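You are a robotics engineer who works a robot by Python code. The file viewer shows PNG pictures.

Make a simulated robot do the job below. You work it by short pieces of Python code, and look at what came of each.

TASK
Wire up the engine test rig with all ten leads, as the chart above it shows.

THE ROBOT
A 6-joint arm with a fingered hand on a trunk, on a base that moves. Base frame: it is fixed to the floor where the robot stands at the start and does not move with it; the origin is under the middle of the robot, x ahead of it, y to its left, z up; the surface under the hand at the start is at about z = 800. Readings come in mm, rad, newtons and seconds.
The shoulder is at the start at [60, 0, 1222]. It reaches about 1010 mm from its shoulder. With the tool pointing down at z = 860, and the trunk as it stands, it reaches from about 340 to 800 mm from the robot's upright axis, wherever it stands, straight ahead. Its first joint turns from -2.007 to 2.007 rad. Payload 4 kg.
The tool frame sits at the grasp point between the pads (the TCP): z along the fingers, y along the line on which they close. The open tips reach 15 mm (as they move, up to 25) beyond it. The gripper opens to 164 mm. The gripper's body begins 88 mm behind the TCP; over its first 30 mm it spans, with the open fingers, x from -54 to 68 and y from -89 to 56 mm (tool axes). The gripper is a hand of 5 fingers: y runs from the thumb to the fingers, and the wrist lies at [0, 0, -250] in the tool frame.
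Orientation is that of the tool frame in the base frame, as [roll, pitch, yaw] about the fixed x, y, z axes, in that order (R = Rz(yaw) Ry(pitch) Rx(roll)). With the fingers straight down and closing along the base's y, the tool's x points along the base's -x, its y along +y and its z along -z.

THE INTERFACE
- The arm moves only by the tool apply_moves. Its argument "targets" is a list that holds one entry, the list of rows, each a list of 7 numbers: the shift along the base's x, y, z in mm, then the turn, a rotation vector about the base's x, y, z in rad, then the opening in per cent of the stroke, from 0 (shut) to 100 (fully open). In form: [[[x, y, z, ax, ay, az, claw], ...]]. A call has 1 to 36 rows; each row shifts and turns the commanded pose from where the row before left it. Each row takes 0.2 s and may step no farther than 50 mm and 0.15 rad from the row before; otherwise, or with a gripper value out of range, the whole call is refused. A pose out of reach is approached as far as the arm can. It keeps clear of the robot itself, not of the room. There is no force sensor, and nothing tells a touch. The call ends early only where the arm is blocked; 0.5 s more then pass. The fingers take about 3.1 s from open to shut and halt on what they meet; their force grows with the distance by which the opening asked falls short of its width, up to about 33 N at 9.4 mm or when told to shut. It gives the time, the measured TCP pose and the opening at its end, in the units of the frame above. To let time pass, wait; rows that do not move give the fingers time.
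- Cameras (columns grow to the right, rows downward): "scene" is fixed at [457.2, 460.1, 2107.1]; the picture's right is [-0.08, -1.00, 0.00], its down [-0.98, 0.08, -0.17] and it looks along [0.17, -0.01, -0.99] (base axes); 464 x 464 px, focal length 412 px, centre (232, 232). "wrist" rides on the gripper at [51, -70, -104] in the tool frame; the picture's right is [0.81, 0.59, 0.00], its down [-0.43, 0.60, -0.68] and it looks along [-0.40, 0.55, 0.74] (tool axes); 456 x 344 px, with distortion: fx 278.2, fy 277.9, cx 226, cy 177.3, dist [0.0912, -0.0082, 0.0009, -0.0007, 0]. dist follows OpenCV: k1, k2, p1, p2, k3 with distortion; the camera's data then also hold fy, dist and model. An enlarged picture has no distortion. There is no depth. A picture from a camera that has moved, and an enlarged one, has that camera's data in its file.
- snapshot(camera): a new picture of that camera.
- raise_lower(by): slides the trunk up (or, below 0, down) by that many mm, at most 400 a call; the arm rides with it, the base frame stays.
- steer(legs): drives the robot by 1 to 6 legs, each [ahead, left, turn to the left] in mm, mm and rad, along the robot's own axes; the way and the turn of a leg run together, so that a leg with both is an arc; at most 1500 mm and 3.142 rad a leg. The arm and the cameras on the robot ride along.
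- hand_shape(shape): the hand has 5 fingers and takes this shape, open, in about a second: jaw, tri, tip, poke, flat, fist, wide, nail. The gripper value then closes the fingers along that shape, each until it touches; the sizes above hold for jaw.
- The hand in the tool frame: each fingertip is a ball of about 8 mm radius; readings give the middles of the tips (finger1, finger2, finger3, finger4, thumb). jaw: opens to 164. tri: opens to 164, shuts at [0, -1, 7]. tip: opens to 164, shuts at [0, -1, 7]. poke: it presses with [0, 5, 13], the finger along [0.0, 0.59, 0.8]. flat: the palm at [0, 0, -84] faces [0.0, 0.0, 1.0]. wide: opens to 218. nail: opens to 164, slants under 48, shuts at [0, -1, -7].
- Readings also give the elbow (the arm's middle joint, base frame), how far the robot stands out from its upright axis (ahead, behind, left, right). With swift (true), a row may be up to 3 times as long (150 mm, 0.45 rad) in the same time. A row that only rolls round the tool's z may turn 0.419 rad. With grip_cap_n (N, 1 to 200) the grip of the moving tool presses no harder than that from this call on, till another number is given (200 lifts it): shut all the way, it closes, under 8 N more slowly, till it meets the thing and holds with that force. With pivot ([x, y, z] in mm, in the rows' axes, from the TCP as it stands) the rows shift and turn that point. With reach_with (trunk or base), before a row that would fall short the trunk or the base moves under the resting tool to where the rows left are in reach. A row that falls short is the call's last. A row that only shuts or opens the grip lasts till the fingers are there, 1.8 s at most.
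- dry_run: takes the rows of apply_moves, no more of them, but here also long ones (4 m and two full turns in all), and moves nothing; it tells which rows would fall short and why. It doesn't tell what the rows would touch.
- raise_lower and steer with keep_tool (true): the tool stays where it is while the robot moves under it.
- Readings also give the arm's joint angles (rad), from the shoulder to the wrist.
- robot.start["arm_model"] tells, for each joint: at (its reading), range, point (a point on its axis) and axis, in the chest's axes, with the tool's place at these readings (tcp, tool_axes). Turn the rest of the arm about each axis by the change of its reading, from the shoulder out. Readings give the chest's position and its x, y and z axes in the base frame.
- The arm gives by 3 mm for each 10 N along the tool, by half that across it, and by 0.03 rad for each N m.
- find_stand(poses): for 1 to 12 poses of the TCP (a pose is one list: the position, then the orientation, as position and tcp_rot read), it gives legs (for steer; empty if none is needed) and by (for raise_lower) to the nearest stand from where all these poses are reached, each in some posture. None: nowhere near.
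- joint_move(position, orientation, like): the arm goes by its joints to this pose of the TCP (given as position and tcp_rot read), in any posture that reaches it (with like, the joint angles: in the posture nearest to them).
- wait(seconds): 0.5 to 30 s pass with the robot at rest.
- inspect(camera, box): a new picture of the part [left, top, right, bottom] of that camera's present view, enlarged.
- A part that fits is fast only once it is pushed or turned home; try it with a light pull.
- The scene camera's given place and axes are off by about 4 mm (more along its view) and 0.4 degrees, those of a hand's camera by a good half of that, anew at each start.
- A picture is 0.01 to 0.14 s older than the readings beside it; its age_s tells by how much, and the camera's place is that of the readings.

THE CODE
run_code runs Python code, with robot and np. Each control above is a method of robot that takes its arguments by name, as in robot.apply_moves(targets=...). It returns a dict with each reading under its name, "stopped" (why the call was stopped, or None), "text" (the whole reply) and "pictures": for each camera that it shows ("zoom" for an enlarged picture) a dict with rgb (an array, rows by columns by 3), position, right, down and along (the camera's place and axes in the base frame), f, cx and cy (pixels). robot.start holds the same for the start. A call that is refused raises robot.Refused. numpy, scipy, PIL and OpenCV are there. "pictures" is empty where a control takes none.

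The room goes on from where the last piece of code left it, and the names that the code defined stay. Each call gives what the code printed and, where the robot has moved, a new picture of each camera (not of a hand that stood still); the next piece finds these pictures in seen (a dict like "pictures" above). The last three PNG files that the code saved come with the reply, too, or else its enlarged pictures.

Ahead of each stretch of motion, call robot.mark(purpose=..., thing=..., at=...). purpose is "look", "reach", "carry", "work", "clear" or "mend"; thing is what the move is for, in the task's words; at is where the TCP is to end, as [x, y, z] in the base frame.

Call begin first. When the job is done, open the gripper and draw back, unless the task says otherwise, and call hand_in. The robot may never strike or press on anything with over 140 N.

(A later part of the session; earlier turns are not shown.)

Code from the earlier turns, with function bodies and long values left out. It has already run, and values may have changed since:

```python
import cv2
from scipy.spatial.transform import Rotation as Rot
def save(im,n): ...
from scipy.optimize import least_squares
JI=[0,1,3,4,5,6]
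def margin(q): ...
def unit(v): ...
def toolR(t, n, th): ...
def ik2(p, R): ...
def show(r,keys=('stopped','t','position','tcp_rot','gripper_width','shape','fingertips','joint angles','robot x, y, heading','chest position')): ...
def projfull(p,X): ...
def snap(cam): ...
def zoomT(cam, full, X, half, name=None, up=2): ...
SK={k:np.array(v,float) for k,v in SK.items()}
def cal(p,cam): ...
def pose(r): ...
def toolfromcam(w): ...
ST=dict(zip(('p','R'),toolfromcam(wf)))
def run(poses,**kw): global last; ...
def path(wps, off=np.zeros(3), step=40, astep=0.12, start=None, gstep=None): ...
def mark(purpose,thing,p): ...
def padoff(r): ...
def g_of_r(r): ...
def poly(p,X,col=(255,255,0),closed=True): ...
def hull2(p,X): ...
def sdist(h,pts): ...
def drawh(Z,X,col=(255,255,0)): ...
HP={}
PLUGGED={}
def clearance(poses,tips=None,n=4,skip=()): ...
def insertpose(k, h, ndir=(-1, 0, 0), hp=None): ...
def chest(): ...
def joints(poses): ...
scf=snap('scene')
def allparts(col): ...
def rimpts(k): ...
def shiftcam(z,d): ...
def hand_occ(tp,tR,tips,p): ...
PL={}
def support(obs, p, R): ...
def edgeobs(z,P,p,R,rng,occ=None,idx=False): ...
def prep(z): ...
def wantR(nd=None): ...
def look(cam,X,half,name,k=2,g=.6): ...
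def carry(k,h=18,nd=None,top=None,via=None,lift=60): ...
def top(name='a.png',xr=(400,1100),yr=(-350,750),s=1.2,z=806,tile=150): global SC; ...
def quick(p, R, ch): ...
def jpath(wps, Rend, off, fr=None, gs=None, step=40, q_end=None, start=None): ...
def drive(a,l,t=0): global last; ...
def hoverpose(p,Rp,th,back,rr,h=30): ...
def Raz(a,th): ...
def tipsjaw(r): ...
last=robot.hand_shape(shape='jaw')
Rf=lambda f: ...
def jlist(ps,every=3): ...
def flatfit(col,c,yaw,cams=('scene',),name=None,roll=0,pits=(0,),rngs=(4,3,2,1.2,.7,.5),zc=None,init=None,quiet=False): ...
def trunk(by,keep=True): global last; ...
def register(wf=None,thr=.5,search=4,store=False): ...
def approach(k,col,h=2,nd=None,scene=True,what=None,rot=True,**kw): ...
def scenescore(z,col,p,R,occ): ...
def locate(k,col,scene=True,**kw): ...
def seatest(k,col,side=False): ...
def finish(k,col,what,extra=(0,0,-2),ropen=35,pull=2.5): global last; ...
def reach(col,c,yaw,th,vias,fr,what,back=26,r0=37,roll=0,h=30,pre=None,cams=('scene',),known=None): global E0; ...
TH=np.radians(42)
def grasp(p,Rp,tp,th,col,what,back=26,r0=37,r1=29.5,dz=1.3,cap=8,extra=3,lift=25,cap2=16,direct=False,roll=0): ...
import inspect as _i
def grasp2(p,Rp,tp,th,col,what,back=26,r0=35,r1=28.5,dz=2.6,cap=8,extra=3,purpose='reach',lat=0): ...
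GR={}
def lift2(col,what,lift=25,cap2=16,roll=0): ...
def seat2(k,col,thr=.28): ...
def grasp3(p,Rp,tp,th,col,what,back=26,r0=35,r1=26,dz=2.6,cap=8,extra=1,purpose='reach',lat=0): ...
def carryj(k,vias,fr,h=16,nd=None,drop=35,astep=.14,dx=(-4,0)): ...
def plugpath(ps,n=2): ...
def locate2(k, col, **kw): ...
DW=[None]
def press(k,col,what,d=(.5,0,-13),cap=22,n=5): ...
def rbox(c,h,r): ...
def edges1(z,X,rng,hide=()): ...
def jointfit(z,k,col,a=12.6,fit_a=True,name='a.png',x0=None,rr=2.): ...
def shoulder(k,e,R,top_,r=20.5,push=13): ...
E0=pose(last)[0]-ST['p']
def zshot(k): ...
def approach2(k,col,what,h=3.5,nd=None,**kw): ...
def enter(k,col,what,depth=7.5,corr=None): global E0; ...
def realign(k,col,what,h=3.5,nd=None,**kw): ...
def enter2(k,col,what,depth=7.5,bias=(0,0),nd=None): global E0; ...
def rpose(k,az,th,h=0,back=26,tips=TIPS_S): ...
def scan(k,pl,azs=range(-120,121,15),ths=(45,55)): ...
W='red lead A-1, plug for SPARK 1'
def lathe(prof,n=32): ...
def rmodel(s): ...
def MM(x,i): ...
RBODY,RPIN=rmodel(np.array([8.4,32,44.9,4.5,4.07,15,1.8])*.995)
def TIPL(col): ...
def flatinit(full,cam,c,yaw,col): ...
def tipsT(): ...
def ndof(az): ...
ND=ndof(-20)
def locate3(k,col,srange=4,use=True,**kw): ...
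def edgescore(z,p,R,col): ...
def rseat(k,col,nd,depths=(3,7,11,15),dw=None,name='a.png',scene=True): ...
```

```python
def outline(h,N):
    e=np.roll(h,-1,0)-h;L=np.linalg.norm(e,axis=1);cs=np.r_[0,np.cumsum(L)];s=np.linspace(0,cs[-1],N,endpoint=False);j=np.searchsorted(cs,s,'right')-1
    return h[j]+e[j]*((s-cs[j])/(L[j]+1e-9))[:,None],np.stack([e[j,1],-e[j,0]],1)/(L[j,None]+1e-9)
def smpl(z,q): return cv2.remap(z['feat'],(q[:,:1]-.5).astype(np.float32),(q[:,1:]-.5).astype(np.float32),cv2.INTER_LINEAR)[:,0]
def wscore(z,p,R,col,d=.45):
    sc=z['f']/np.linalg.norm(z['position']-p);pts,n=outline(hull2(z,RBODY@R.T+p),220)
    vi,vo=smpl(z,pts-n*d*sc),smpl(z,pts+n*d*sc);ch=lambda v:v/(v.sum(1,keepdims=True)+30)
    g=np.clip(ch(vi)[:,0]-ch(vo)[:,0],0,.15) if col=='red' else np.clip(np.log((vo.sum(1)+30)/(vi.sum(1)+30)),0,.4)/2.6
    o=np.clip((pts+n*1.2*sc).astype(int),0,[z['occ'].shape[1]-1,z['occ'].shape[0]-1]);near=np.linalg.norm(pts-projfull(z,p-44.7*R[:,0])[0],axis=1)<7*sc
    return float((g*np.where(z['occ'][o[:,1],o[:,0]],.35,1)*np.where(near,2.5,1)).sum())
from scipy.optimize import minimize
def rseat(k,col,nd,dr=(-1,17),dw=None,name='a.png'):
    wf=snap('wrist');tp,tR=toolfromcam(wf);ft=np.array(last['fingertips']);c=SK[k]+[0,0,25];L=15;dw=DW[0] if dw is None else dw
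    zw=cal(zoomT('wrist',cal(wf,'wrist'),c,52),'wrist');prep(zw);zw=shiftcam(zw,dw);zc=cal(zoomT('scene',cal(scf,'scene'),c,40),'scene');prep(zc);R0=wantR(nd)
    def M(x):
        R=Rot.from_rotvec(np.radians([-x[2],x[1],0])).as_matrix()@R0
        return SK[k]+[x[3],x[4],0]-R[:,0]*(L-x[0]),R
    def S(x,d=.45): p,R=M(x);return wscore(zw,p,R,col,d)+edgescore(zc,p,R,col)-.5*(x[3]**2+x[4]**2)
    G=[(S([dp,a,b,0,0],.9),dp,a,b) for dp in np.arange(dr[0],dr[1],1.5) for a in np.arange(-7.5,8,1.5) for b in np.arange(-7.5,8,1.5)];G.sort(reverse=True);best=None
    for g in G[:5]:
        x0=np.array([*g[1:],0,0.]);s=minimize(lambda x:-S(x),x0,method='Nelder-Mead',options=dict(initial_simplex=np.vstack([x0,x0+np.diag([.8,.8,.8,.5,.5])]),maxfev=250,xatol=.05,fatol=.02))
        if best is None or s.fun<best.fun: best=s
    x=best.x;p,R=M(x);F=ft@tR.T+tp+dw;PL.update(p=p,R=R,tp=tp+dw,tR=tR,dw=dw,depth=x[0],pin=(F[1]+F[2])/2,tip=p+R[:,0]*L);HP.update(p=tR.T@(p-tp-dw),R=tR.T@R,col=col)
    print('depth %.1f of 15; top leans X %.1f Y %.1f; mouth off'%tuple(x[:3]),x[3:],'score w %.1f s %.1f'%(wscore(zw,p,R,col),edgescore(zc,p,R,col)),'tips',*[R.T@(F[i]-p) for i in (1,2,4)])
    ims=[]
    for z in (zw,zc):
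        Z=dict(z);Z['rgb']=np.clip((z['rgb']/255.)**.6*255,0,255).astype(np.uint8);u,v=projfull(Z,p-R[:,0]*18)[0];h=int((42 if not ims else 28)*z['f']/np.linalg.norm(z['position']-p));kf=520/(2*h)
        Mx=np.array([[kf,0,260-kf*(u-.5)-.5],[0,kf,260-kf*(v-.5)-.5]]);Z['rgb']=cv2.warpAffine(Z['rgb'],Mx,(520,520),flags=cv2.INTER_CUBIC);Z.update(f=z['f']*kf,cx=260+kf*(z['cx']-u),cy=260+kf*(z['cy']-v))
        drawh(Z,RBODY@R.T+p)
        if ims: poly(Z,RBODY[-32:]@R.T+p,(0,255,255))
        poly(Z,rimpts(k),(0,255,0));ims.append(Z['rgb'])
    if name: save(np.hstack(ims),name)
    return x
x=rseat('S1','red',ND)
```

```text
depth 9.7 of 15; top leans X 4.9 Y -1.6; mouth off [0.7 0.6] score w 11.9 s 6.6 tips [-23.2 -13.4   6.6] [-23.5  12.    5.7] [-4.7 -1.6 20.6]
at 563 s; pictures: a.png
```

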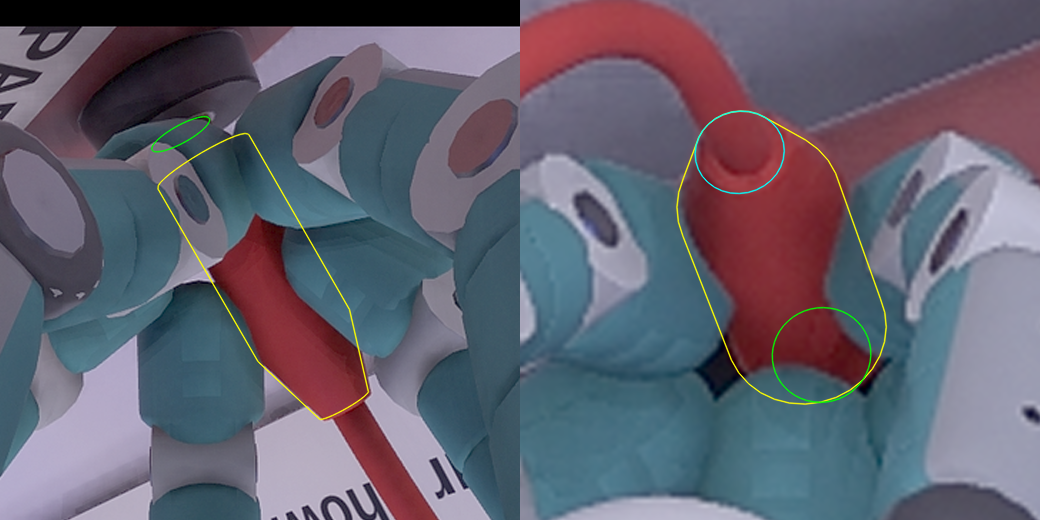

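```python
def rpress(k,col,what,nd,d,cap=18,fs=(.15,.4,.7,1)):
    p0=ST['p'].copy();R=ST['R']
    ps=[(p0+np.array(d)*[min(1,2*f),min(1,2*f),f],R,0) for f in fs]
    mark('work',what,ps[-1][0]);r=run(ps,grip_cap_n=cap);show(r,('fingertips',));print('gives',pose(r)[0]-ST['p']-E0)
    return rseat(k,col,nd,dr=(6,18))
x=rpress('S1','red',W,ND,(-1.2,.5,-10))
```

```text
t 564.6 err [-1.3  2.5  7.5] rot mrad [-0.9 -8.5  7.9] w 3.9 q [-0.311, 0.784, 0.0, 1.182, -0.927, 0.6, 1.3]
fingertips [[10.6, -1.2, 5.0], [11.6, 10.9, 7.5], [-13.3, 12.2, 7.5], [-10.8, -0.3, 5.2], [0.0, -1.9, 5.4]]
gives [0.1 2.2 4.9]
depth 9.1 of 15; top leans X 3.6 Y -1.4; mouth off [0.3 0.1] score w 12.7 s 7.7 tips [-20.6 -12.    5.9] [-20.9  12.9   5.1] [-11.1  -0.7  15. ]
at 565 s; pictures: scene, wrist, a.png
```

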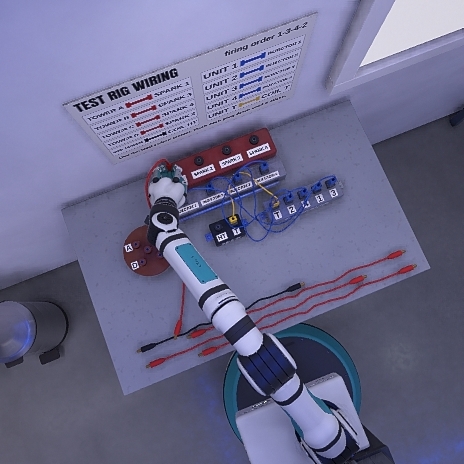

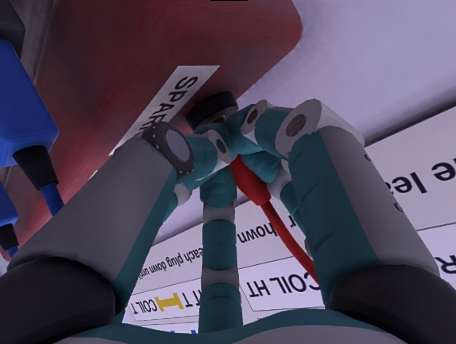

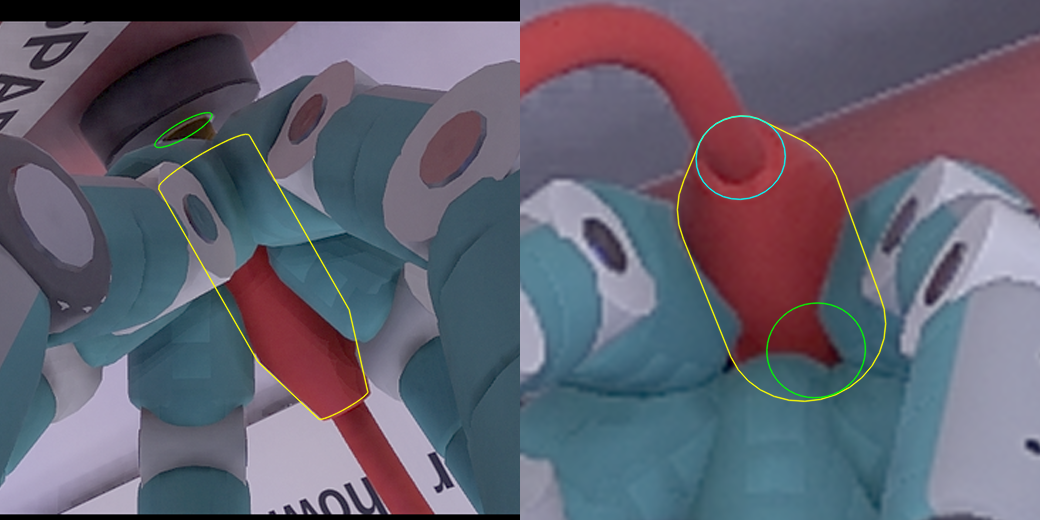

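```python
x=rpress('S1','red',W,ND,(-2,.6,-8),cap=22)
```

```text
t 565.9 err [-0.3  2.8  6.9] rot mrad [ -3.5 -12.8   8.7] w 3.4 q [-0.312, 0.789, 0.0, 1.196, -0.949, 0.592, 1.326]
fingertips [[9.7, -0.8, 4.9], [11.6, 10.9, 7.5], [-12.5, 11.8, 7.4], [-9.8, -0.2, 4.1], [0.0, -0.2, 3.9]]
gives [1.2 2.6 4.3]
depth 15.6 of 15; top leans X 1.0 Y 0.6; mouth off [1.  0.1] score w 12.4 s 6.3 tips [-19.2 -12.    5.5] [-18.8  12.1   5. ] [-12.2  -0.7  15.2]
at 566 s; pictures: scene, wrist, a.png
```

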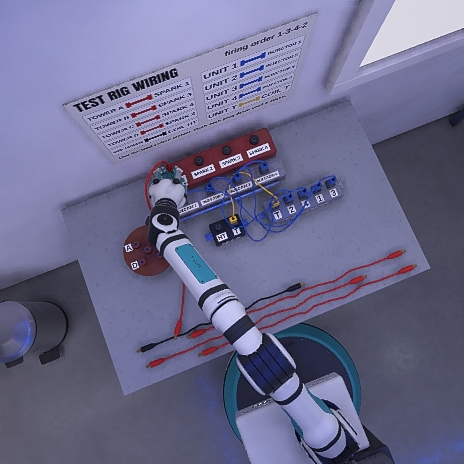

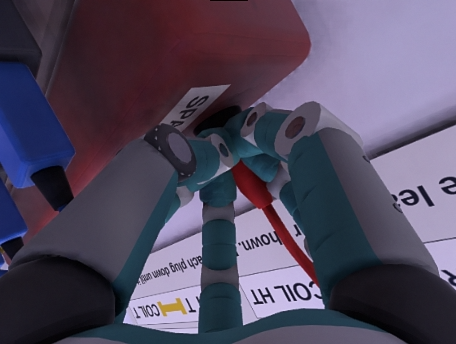

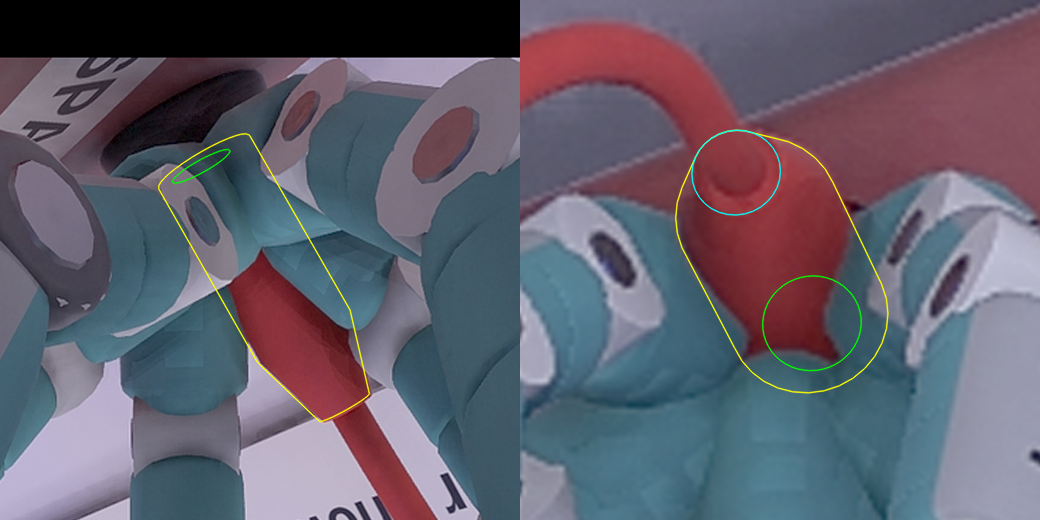

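```python
def finish2(k,col,what,extra=(0,0,-2),ropen=33,pull=2.5,up=(5,9,14,19),bk=(2,6,11,16)):
    p0=ST['p'].copy();R=ST['R'];b=-unit(R[:,2]*[1,1,0])
    if extra is not None: mark('work',what,p0+extra);run([(p0+np.array(extra)*.6,R,0),(p0+extra,R,0)]);print('gives',pose(last)[0]-ST['p']-E0)
    e=pose(last)[0]-ST['p']-E0;p0=ST['p']+e*[.7,.7,1]
    ps=[((ST['p']+p0)/2,R,0),(p0,R,0),(p0+[0,0,pull],R,0),(p0+[0,0,pull+1.5]+b*.5,R,0)]
    mark('work','light pull on '+what,ps[-1][0]);run(ps,grip_cap_n=7);print('pull gives',pose(last)[0]-ST['p']-E0)
    ps=[(p0+[0,0,u]+b*c,R,g_of_r(r_)) for u,c,r_ in zip(up,bk,(ropen-7,ropen-4,ropen-1,ropen))]
    ps=ps[:1]+[((ps[0][0]+ps[1][0])/2,R,ps[1][2])]+ps[1:]
    mark('clear',what,ps[-1][0]);run(ps);PLUGGED[k]=col
    look('wrist',SK[k]+[0,0,5],20,'b.png',1,.5)
finish2('S1','red',W,extra=(0,0,-3.5))
show(last,('fingertips',));x=rseat('S1','red',ND,dr=(10,18))
top('c.png',xr=(440,1080),yr=(-100,700),s=1.4,z=808)
```

```text
t 566.5 err [-0.4  2.7 10.3] rot mrad [ -2.6 -13.2  10.7] w 3.4 q [-0.311, 0.789, 0.0, 1.197, -0.953, 0.588, 1.33]
gives [1.  2.5 7.7]
t 567.8 err [-1.   0.3  0.1] rot mrad [-2.1  2.6  6.2] w 3.0 q [-0.312, 0.787, 0.0, 1.185, -0.92, 0.606, 1.297]
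pull gives [ 0.4  0.1 -2.4]
t 569.3 err [-1.3  0.1  0.6] rot mrad [-2.8  0.7  8.1] w 48.2 q [-0.326, 0.733, 0.0, 1.239, -0.929, 0.613, 1.314]
fingertips [[28.9, -8.6, 6.1], [17.2, 26.6, 6.4], [-17.7, 28.4, 5.3], [-28.8, -8.8, 6.4], [-0.1, -32.1, 7.1]]
depth 16.2 of 15; top leans X 0.5 Y 1.7; mouth off [0.6 0.5] score w 36.6 s 5.8 tips [-48.1 -16.1  10.6] [-48.1  18.8  10.4] [-1.7 -1.6 47.8]
at 569 s; pictures: scene, wrist, b.png, a.png, c.png
```

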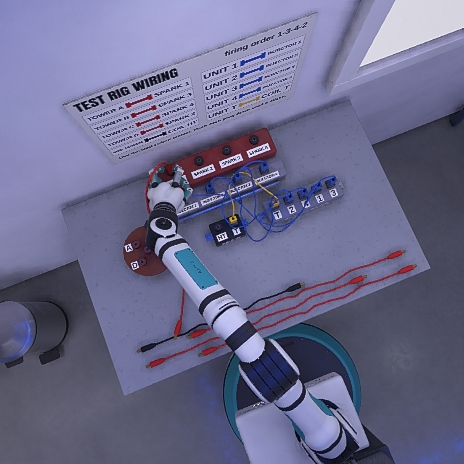

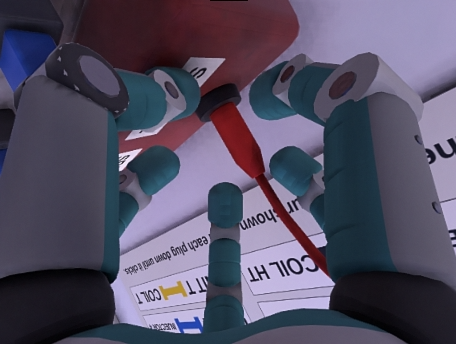

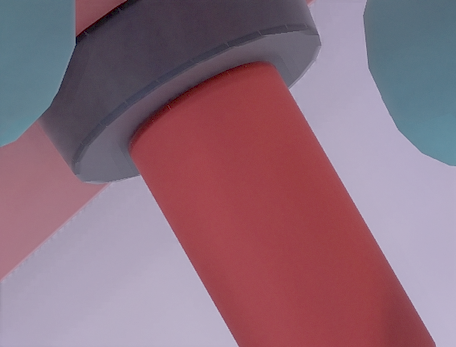

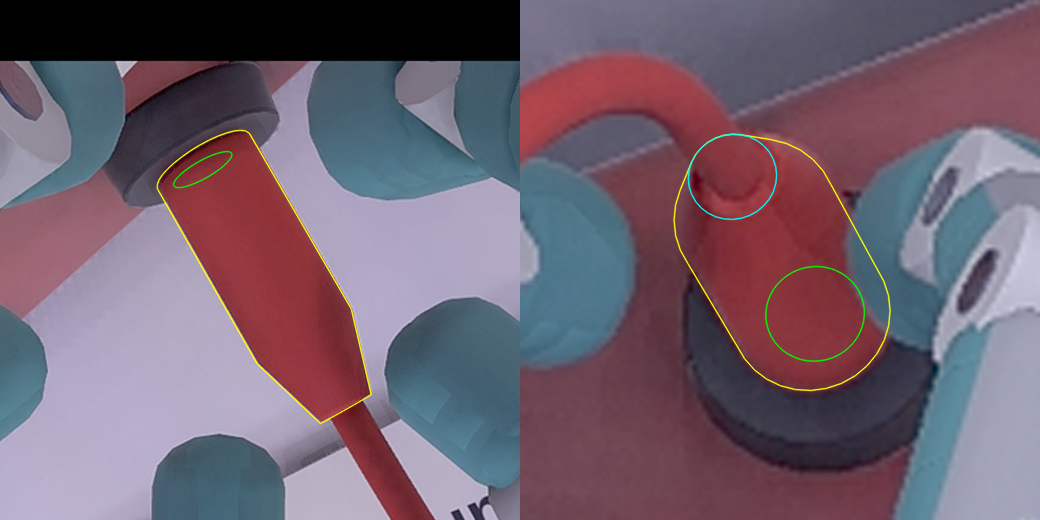

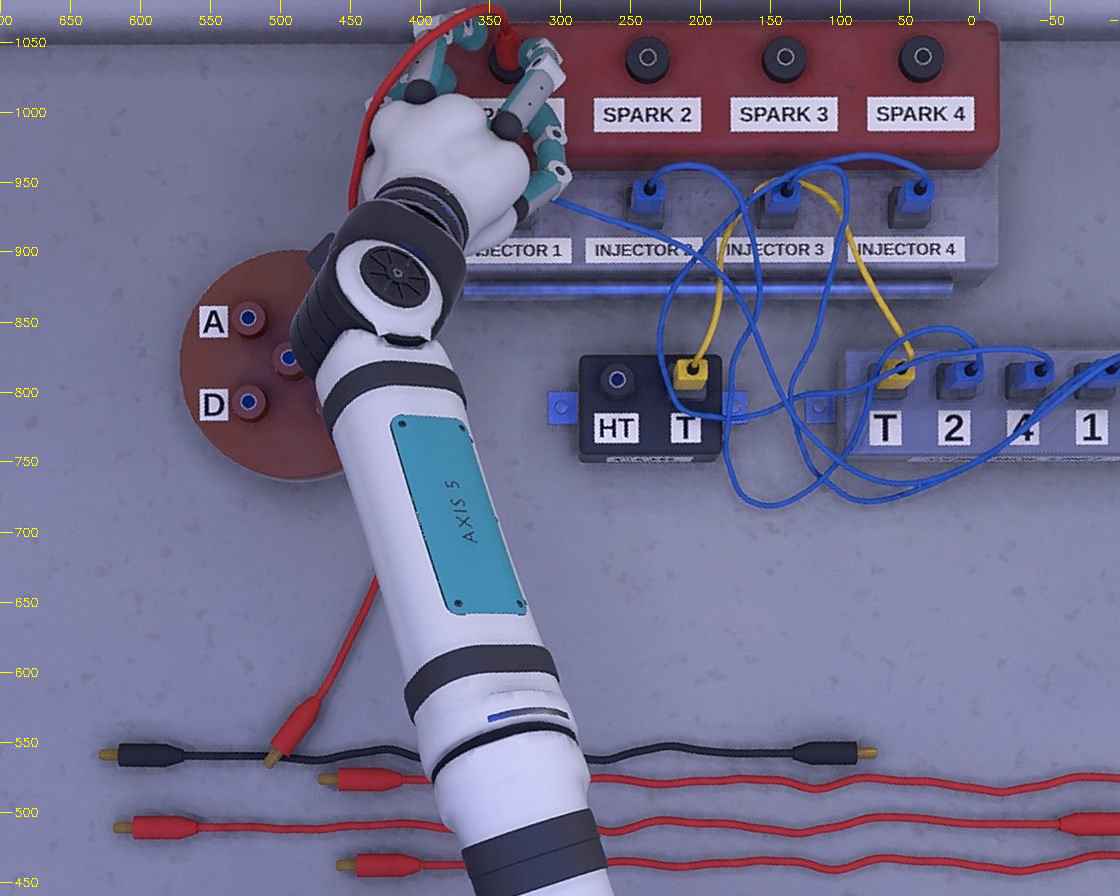

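```python
wf=snap('wrist');cp=cal(wf,'wrist')['position'];print(cp)
Z=look('scene',cp+[20,-20,0],130,'a.png',2,.7)
tp,tR=toolfromcam(wf)
for v in ([51,-70,-104],[60,0,-110],[40,-40,-160]): print(v,projfull(Z,tp+tR@v),tp+tR@v)
```

```text
[868.8 434.4 961.2]
[51, -70, -104] [[416.9 562.8]] [868.3 436.5 960.2]
[60, 0, -110] [[348.1 374.5]] [ 908.5  429.6 1018. ]
[40, -40, -160] [[420.6 606.9]] [ 841.5  432.9 1018.7]
at 569 s; pictures: a.png
```

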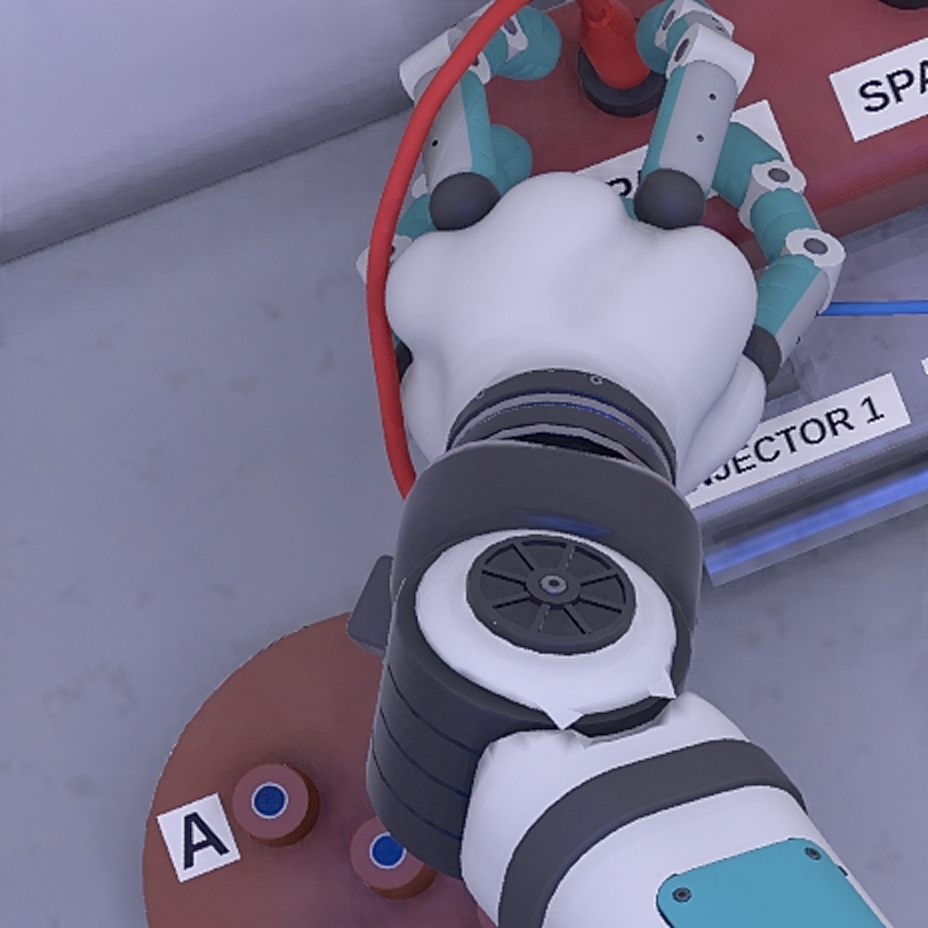

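```python
p0=ST['p'].copy();R=ST['R'];g=ST['g']
ps=path([(p0+[-30,-2,22],R,g,18),(p0+[-85,-40,72],R,g,25),(p0+[-125,-75,95],R,g,30)]);print(joints(ps),clearance(ps))
mark('clear',W,ps[-1][0]);r=run(ps)
top('a.png',xr=(440,1080),yr=(-100,700),s=1.4,z=850)
```

```text
{'err': np.float64(0.0), 'margin': np.float64(0.57), 'j6min': np.float64(0.57), 'dq': np.float64(0.07), 'end': [-0.26, 0.26, 0.0, 1.72, -0.9, 0.57, 1.26]} [('cover', (6.6, 'f5', 0)), ('plugS1', (10.4, 'f2', 0)), ('plugI1', (11.3, 'f5', 0)), ('S1', (31.9, 'f5', 0))]
t 571.7 err [0.9 2.4 1.1] rot mrad [-2.8  0.7  8.1] w 49.4 q [-0.264, 0.253, 0.0, 1.723, -0.904, 0.565, 1.253]
at 572 s; pictures: scene, wrist, a.png
```

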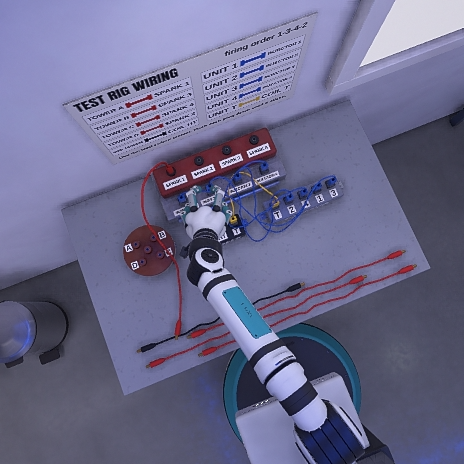

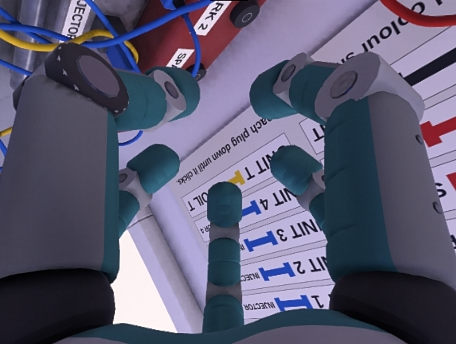

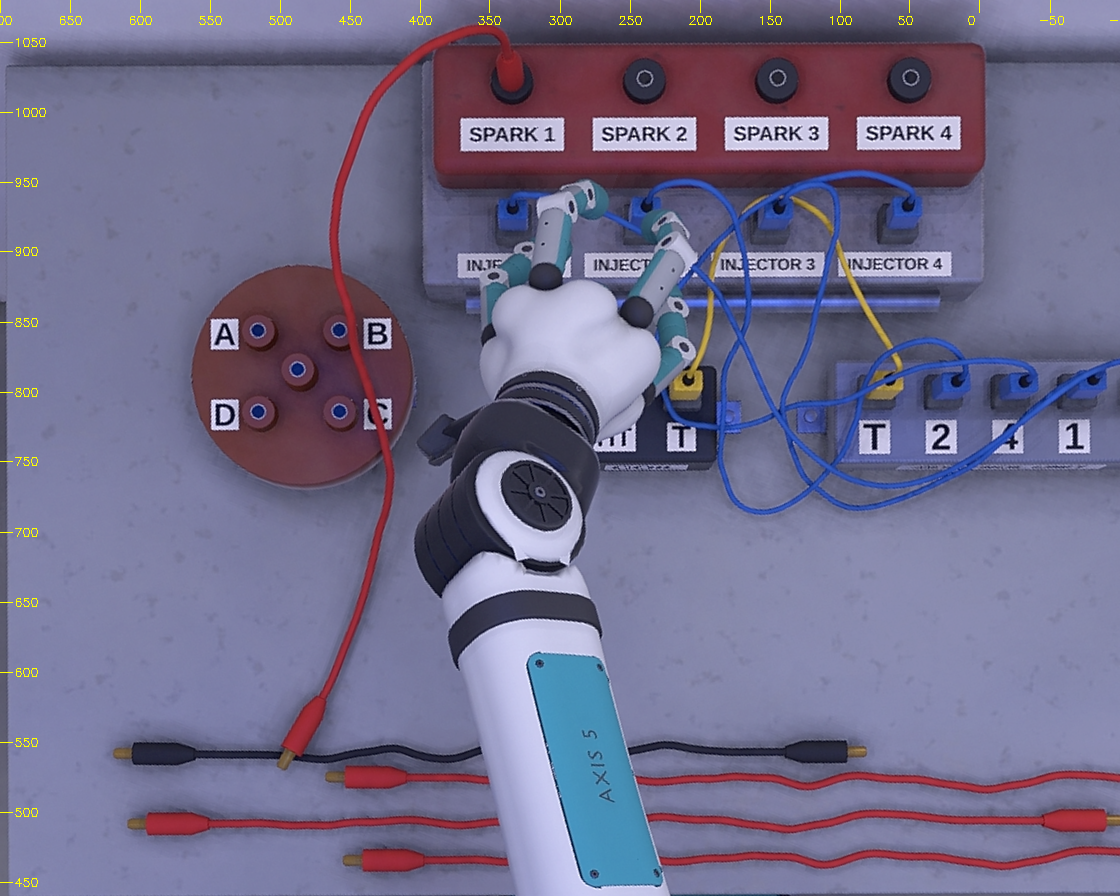

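```python
pS,RS=flatfit('red',(563,484),np.radians(145),name='c.png',pits=(0,-3))
c0,Rc0=chest();pin,Rk=hoverpose(pS,RS,TH,24,33,0)
TIPS_R=[[7.4,-3.5,3.3],[13.4,6.5,5.8],[-12.9,7.8,5.2],[-7.6,-2.7,1.2],[0.3,-10.6,3.9]]
def rpose(k,az,th=40,h=0,back=23,tips=TIPS_R):
    Rp_=wantR(ndof(az));R=toolR(Rp_[:,0],Rp_[:,2],np.radians(th));pin=SK[k]+[0,0,back+h]+5.7*Rp_[:,2];return pin-R@((np.array(tips[1])+tips[2])/2),R
for dz in (0,100,150,200,250):
    q,e=ik2(Rc0.T@(pin-Rk@padoff(28)-c0-[0,0,dz]),Rc0.T@Rk);s='dz %d pick %s %.2f'%(dz,q[JI].round(2).tolist(),margin(q));print(s)
    for k,az in (('TA',-15),('TA',0),('TA',70),('TB',0),('TB',60),('TM',0),('S3',20),('HT',-20)):
        pp,R=rpose(k,az);q,e=ik2(Rc0.T@(pp-c0-[0,0,dz]),Rc0.T@R);print('    ',k,az,q[JI].round(2).tolist(),round(e,1),'%.2f'%margin(q),clearance([(pp,R,0)],TIPS_R,2,skip=(k,)) if dz==0 else '')
```

```text
flat red [542.6 498.5 808. ] yaw 149.7 pitch -0.7 roll 0.1 q 201 208
dz 0 pick [-0.37, 0.65, 1.65, 0.56, 1.39, 0.63] 0.02
     TA -15 [-0.66, 0.63, 1.54, -1.15, 0.72, 1.73] 0.0 0.69 [('TD', (-1.7, 'f5', 0)), ('TM', (7.1, 'f4', 0))]
     TA 0 [-0.59, 0.54, 1.69, -1.29, 0.45, 1.66] 0.0 0.85 [('TD', (-2.8, 'f5', 0)), ('TM', (6.4, 'f4', 0))]
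     TA 70 [-0.19, 0.68, 1.46, 1.1, 0.83, -1.75] 0.0 0.58 [('TM', (-3.1, 'f5', 0)), ('TB', (1.2, 'f5', 0))]
     TB 0 [-0.5, 0.47, 1.79, -1.41, 0.37, 1.72] 0.0 0.77 [('TC', (-2.8, 'f5', 0)), ('TM', (5.0, 'f1', 0))]
     TB 60 [-0.13, 0.58, 1.62, 1.19, 0.72, -1.78] 0.0 0.69 [('cap', (10.5, 'f5', 0)), ('TC', (16.3, 'f1', 0))]
     TM 0 [-0.57, 0.44, 1.83, -1.39, 0.43, 1.75] 0.0 0.74 [('TD', (13.3, 'f5', 0)), ('TC', (13.5, 'f5', 0))]
     S3 20 [0.18, 0.75, 1.24, 0.89, 0.53, -1.18] 0.0 0.88 [('cover', (6.2, 'f5', 0)), ('plugI3', (11.3, 'f5', 0))]
     HT -20 [-0.29, 0.33, 2.05, -1.58, 0.47, 2.02] 0.0 0.52 [('coil', (16.1, 'f5', 0)), ('plugCT', (16.6, 'f3', 0))]
dz 100 pick [-0.38, 0.83, 1.63, 0.58, 1.25, 0.54] 0.16
     TA -15 [-0.66, 0.79, 1.55, -1.35, 0.67, 1.99] 0.0 0.75 
     TA 0 [-0.59, 0.71, 1.7, -1.68, 0.44, 2.09] 0.0 0.87 
     TA 70 [-0.19, 0.83, 1.47, 1.25, 0.77, -1.97] 0.0 0.65 
     TB 0 [-0.5, 0.65, 1.81, -1.89, 0.39, 2.25] 0.0 0.76 
     TB 60 [-0.13, 0.75, 1.63, 1.39, 0.67, -2.05] 0.0 0.74 
     TM 0 [-0.57, 0.62, 1.85, -1.82, 0.44, 2.23] 0.0 0.72 
     S3 20 [0.18, 0.88, 1.28, 1.16, 0.44, -1.49] 0.0 0.97 
     HT -20 [-0.29, 0.55, 2.05, -1.98, 0.52, 2.48] 0.0 0.51 
dz 150 pick [-0.38, 0.94, 1.59, 0.6, 1.19, 0.5] 0.22
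     TA -15 [-0.66, 0.88, 1.53, -1.45, 0.66, 2.1] 0.0 0.76 
     TA 0 [-0.59, 0.81, 1.68, -1.85, 0.45, 2.27] 0.0 0.73 
     TA 70 [-0.19, 0.93, 1.45, 1.32, 0.75, -2.07] 0.0 0.67 
     TB 0 [-0.5, 0.76, 1.79, -2.07, 0.42, 2.44] 0.0 0.56 
     TB 60 [-0.13, 0.84, 1.61, 1.49, 0.66, -2.17] 0.0 0.75 
     TM 0 [-0.57, 0.73, 1.83, -1.99, 0.46, 2.42] 0.0 0.58 
     S3 20 [0.18, 0.96, 1.27, 1.31, 0.42, -1.65] 0.0 1.00 
     HT -20 [-0.29, 0.67, 2.03, -2.13, 0.56, 2.64] 0.0 0.36 
dz 200 pick [-0.38, 1.05, 1.54, 0.61, 1.15, 0.47] 0.27
     TA -15 [-0.66, 0.99, 1.49, -1.53, 0.65, 2.21] 0.0 0.76 
     TA 0 [-0.59, 0.92, 1.64, -1.98, 0.47, 2.42] 0.0 0.58 
     TA 70 [-0.19, 1.03, 1.41, 1.39, 0.74, -2.16] 0.0 0.68 
     TB 0 [-0.5, 0.87, 1.75, -2.2, 0.46, 2.59] 0.0 0.41 
     TB 60 [-0.13, 0.95, 1.57, 1.58, 0.66, -2.28] 0.0 0.72 
     TM 0 [-0.57, 0.84, 1.79, -2.12, 0.5, 2.57] 0.0 0.44 
     S3 20 [0.18, 1.05, 1.24, 1.45, 0.41, -1.81] 0.0 1.01 
     HT -20 [-0.29, 0.8, 1.98, -2.23, 0.61, 2.77] 0.0 0.23 
dz 250 pick [-0.38, 1.17, 1.46, 0.62, 1.11, 0.44] 0.30
     TA -15 [-0.66, 1.1, 1.43, -1.6, 0.65, 2.3] 0.0 0.71 
     TA 0 [-0.59, 1.03, 1.58, -2.08, 0.5, 2.53] 0.0 0.47 
     TA 70 [-0.19, 1.14, 1.35, 1.44, 0.73, -2.23] 0.0 0.69 
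     TB 0 [-0.5, 0.99, 1.69, -2.3, 0.5, 2.69] 0.0 0.31 
     TB 60 [-0.13, 1.06, 1.52, 1.65, 0.66, -2.37] 0.0 0.63 
     TM 0 [-0.57, 0.96, 1.74, -2.22, 0.54, 2.68] 0.0 0.33 
     S3 20 [0.18, 1.15, 1.19, 1.57, 0.4, -1.94] 0.0 1.01 
     HT -20 [-0.29, 0.93, 1.92, -2.31, 0.65, 2.86] 0.0 0.14
at 572 s; pictures: c.png
```

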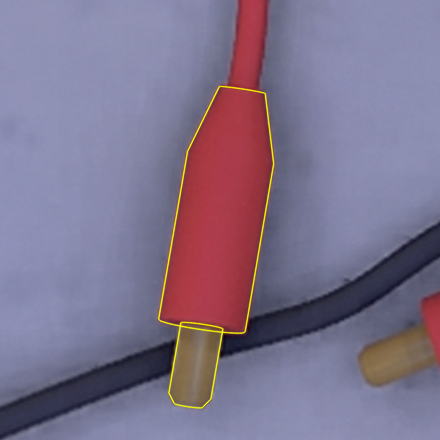

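```python
W='red lead A-1, plug for TOWER A';THR=np.radians(47)
mark('reach',W,ST['p']);trunk(150,True)
cur=ST['p']+ST['R']@padoff(33)
p,Rp,tp=reach('red',(560,488.5),149.7,THR,[(740,370,1010),(620,450,930)],[.35,.8],W,r0=33,back=25,pre=[],known=(pS,RS))
```

```text
trunk None 574.5 [ 106.1  205.4 1142.1] [-0.265, 0.438, 0.0, 1.864, -1.463, 0.438, 1.887]
{'err': np.float64(0.0), 'margin': np.float64(0.1), 'j6min': np.float64(0.45), 'dq': np.float64(0.19), 'end': [-0.36, 0.91, 0.0, 1.58, 0.62, 1.32, 0.51]} 20 [('table', (30.5, 'f2', 18)), ('cap', (73.5, 'palm', 18)), ('TC', (96.5, 'palm', 18)), ('TD', (108.5, 'palm', 18))] down: [('table', (0.5, 'f2', 0)), ('cap', (57.2, 'palm', 0)), ('TC', (82.4, 'wrist', 0)), ('TD', (100.7, 'palm', 0))]
t 578.9 err [ 0.1 -0.1  0.3] rot mrad [ 1.9 -0.8 -0.8] w 49.4 q [-0.353, 0.899, 0.0, 1.585, 0.62, 1.314, 0.504]
flat red [541.5 498.9 812.4] yaw 151.0 pitch -9.4 roll -0.0 q 176 176
at 579 s; pictures: scene, wrist, a.png
```

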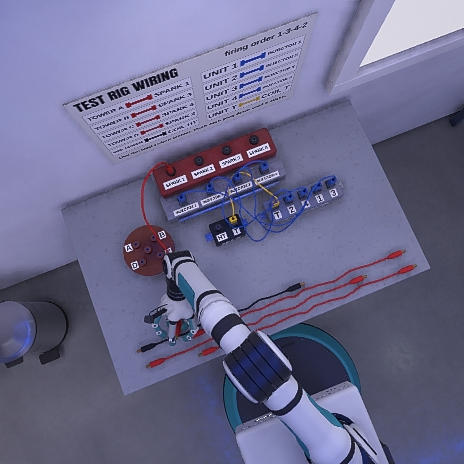

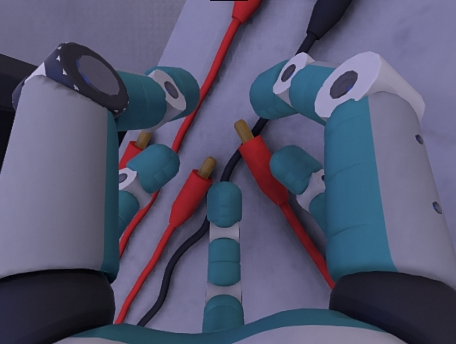

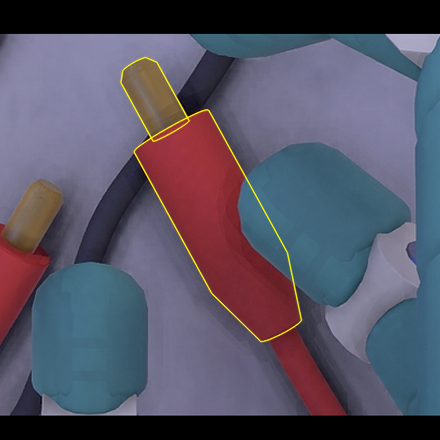

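```python
pq=p.copy();pq[2]=(p-25*Rp[:,0])[2];print(pq)
ok=grasp3(pq,Rp,tp,THR,'red',W,back=25,r0=33,r1=23.5,dz=.3,extra=1.5)
GR['th']=np.radians(40)
if ok: lift2('red',W,cap2=12);print(PL['p'])
else: look('wrist',p-Rp[:,0]*16,45,'a.png',1,.6)
```

```text
[541.5 498.9 808.3]
t 591.1 err [ 0.1  0.6 -0.3] rot mrad [-2.6 -0.5 -1.9] w 31.1 q [-0.356, 0.986, 0.0, 1.532, 0.611, 1.293, 0.475]
fingertips [[12.9, -4.7, 0.2], [14.5, 12.4, 2.8], [-14.8, 12.5, 4.2], [-13.5, -4.4, 1.4], [0.0, -16.2, 3.3]]
squeeze on: True
t 592.4 err [ 1.6 -0.5  1. ] rot mrad [-0.8 -1.5 -1.9] w 31.7 q [-0.354, 0.93, 0.0, 1.555, 0.606, 1.321, 0.494]
fingertips [[11.1, -3.9, -0.4], [12.5, 10.7, 1.6], [-13.9, 10.8, 2.9], [-12.5, -3.6, -0.2], [-0.1, -13.6, 1.6]]
theta 37.3 yaw -0.3 roll 0.0 q 85/85 tips [-26.2 -12.9   1.3] [-25.4  13.5   0.2] [-6.8 -0.4 16. ] dw [-0. -0. -0.] []
[539.5 499.6 846.3]
at 592 s; pictures: scene, wrist, a.png
```

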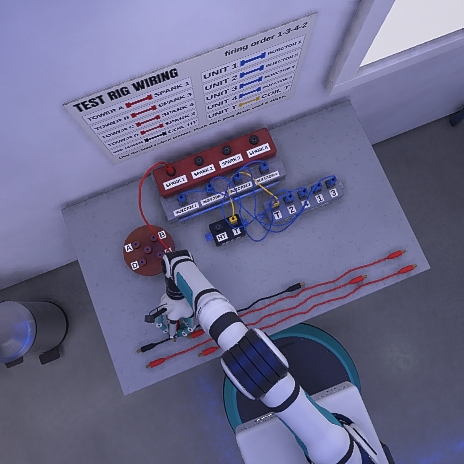

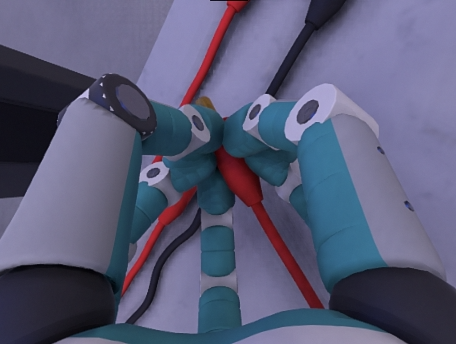

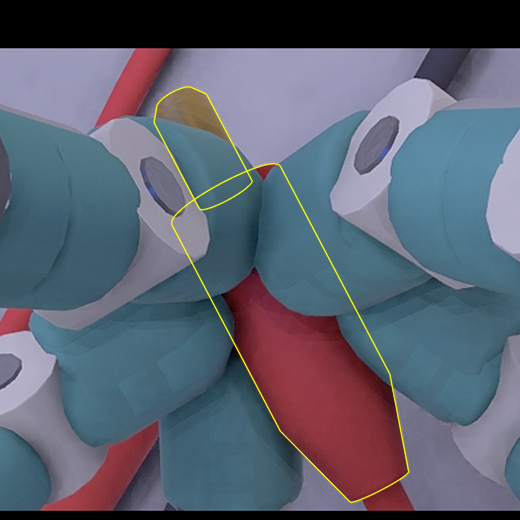

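```python
def scan2(k,azs,hp=None):
    c0,Rc0=chest()
    for az in azs:
        pp,R=insertpose(k,0,ndof(az),hp);q,e=ik2(Rc0.T@(pp-c0),Rc0.T@R);b=-unit(R[:,2]*[1,1,0])
        print(k,az,q[JI].round(2).tolist(),'%.2f'%margin(q),clearance([(pp,R,0)],None,3,skip=(k,)),'open',clearance([(pp+[0,0,22]+b*14,R,0)],tipsjaw(31),1,skip=(k,)))
scan2('TA',(-50,-40,-30,-20))
```

```text
TA -50 [-0.72, 1.22, 0.89, -0.99, 1.26, 2.03] 0.15 [('cap', (2.5, 'f5', 0)), ('TD', (11.0, 'f4', 0)), ('TM', (12.6, 'f4', 0))] open [('cap', (14.3, 'f5', 0))]
TA -40 [-0.72, 1.1, 1.13, -1.1, 1.08, 2.06] 0.34 [('cap', (1.3, 'f5', 0)), ('TM', (8.4, 'f4', 0)), ('TD', (11.5, 'f4', 0))] open [('cap', (14.3, 'f5', 0))]
TA -30 [-0.71, 1.0, 1.32, -1.24, 0.91, 2.09] 0.51 [('cap', (1.2, 'f5', 0)), ('TM', (5.0, 'f4', 0)), ('TD', (8.2, 'f5', 0))] open [('TD', (11.9, 'f5', 0))]
TA -20 [-0.68, 0.93, 1.47, -1.42, 0.75, 2.15] 0.66 [('TD', (-0.3, 'f5', 0)), ('cap', (1.2, 'f5', 0)), ('TM', (3.4, 'f4', 0))] open [('TD', (4.9, 'f5', 0))]
at 592 s; pictures: none, as the robot has not moved
```

```python
p0=ST['p'].copy();R=ST['R']
ps=[(p0+[0,0,z],R,0) for z in (3,8,12)];mark('carry',W,ps[-1][0]);r=run(ps,grip_cap_n=21);show(r,('fingertips',))
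locate(None,'red',scene=False,ths=(0,6,12,18));scan2('TA',(-45,-35,-25))
```

```text
t 593.4 err [0.1 0.2 0.7] rot mrad [-2.6 -0.5 -1.9] w 31.7 q [-0.356, 0.902, 0.0, 1.567, 0.604, 1.332, 0.503]
fingertips [[11.1, -3.9, -0.4], [13.4, 8.0, 1.7], [-14.0, 9.3, 1.1], [-12.5, -3.6, -0.2], [-0.3, -11.5, -0.2]]
theta 42.7 yaw -0.3 roll 0.0 q 89/89 tips [-24.1 -13.8   1.3] [-25.3  13.6   0.8] [-11.   -0.1  15.9] dw [-0. -0. -0.] []
TA -45 [-0.7, 1.13, 1.02, -0.95, 1.12, 1.97] 0.29 [('cap', (8.5, 'f5', 0)), ('TM', (10.9, 'f4', 0)), ('TD', (13.5, 'f4', 0))] open [('cap', (18.5, 'f5', 0))]
TA -35 [-0.69, 1.02, 1.22, -1.05, 0.95, 1.97] 0.47 [('TM', (7.5, 'f4', 0)), ('cap', (8.1, 'f5', 0)), ('TD', (13.0, 'f5', 0))] open [('TM', (16.6, 'f4', 0))]
TA -25 [-0.67, 0.94, 1.37, -1.18, 0.78, 1.97] 0.63 [('TD', (4.9, 'f5', 0)), ('TM', (5.5, 'f4', 0)), ('cap', (8.1, 'f5', 0))] open [('TD', (10.7, 'f5', 0))]
at 593 s; pictures: scene, wrist, a.png
```

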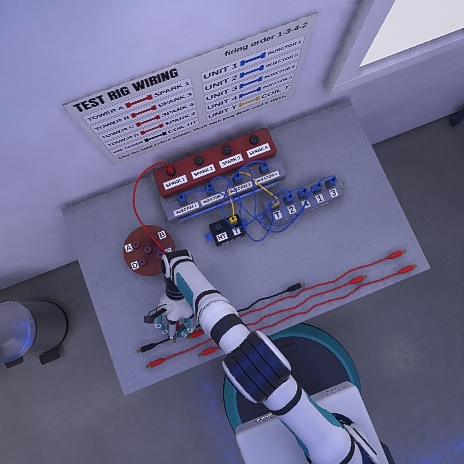

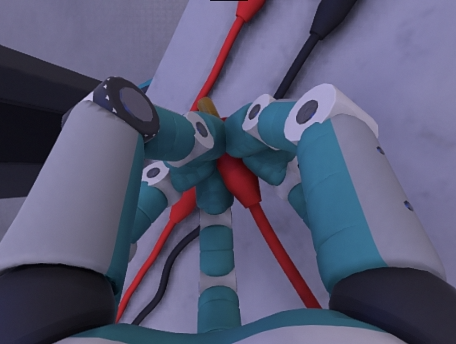

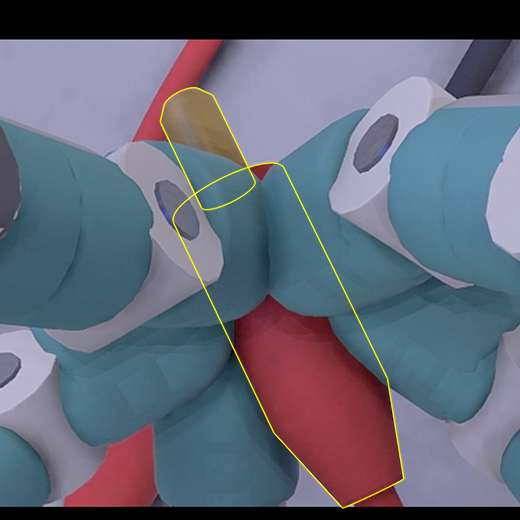

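```python
ND=ndof(-35)
ps,J=carryj('TA',[(585,550,960),(720,615,1020),(815,565,1010)],[.2,.6,.92],h=18,nd=ND,dx=(0,6));plugpath(ps,3)
assert J['margin']>.05
mark('carry',W,ps[-1][0]);r=run(ps);show(r,('fingertips',))
PL['dw']=np.zeros(3);locate3('TA','red',ths=(-4,3,10))
top('c.png',xr=(440,1080),yr=(-100,750),s=1.4,z=880)
```

```text
{'err': np.float64(0.0), 'margin': np.float64(0.1), 'j6min': np.float64(0.97), 'dq': np.float64(0.16), 'end': [-0.69, 0.97, 0.0, 1.23, -1.03, 0.97, 1.92]} 17 [('TD', (35.0, 'f5', 15)), ('TA', (35.6, 'f5', 15)), ('TM', (38.3, 'f4', 15)), ('cap', (41.1, 'f5', 15))] seated: [('TA', (5.7, 'f5', 0)), ('TM', (9.3, 'f4', 0)), ('cap', (10.1, 'f5', 0)), ('TD', (13.6, 'f5', 0))]
[527. 515. 871.] [-0.9  0.5  0. ]
[552. 559. 940.] [-0.9  0.3 -0.3]
[631. 594. 965.] [-0.7  0.2 -0.7]
[721. 612. 981.] [-0.4  0.1 -0.9]
[816. 560. 964.] [-0.   0.1 -1. ]
[837. 512. 908.] [-0.  0. -1.]
[837. 510. 899.] [-0.  0. -1.]
t 597.2 err [ 1.3  0.1 -0.9] rot mrad [-2.2 -5.3  4.6] w 31.8 q [-0.688, 0.958, 0.0, 1.25, -1.04, 0.96, 1.934]
fingertips [[11.1, -3.9, -0.4], [12.3, 8.2, 1.0], [-12.5, 8.7, 1.0], [-10.0, -4.1, -0.2], [-0.3, -11.5, -0.2]]
reg ['S4', 'TA', 'TD'] [-2.1 -0.3  0.4] own rim [-1.6 -1.  -0.1] 0.48
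scene s 2.0 [-0.8, -0.6, -0.3, 0.2, 0.8, 1.4, 1.9, 2.2, 3.1, 5.3, 8.0, 9.1, 9.2, 7.9, 5.5, 3.6, 2.2] sd [0.49, -0.74, -0.46]
theta 47.3 yaw -1.3 roll 0.0 q 90/90 tips [-25.3 -12.5   1.2] [-25.1  12.3   0.8] [-12.6  -0.2  16.4] dw [-1.2 -1.7 -0.5] []
  tip-sock [ 4.1 -3.6 16.9] lean [ 3.5 -3.4] twist -34.9 pin-sock [ 1.  -0.6 56.9]
at 597 s; pictures: scene, wrist, a.png, b.png, c.png
```

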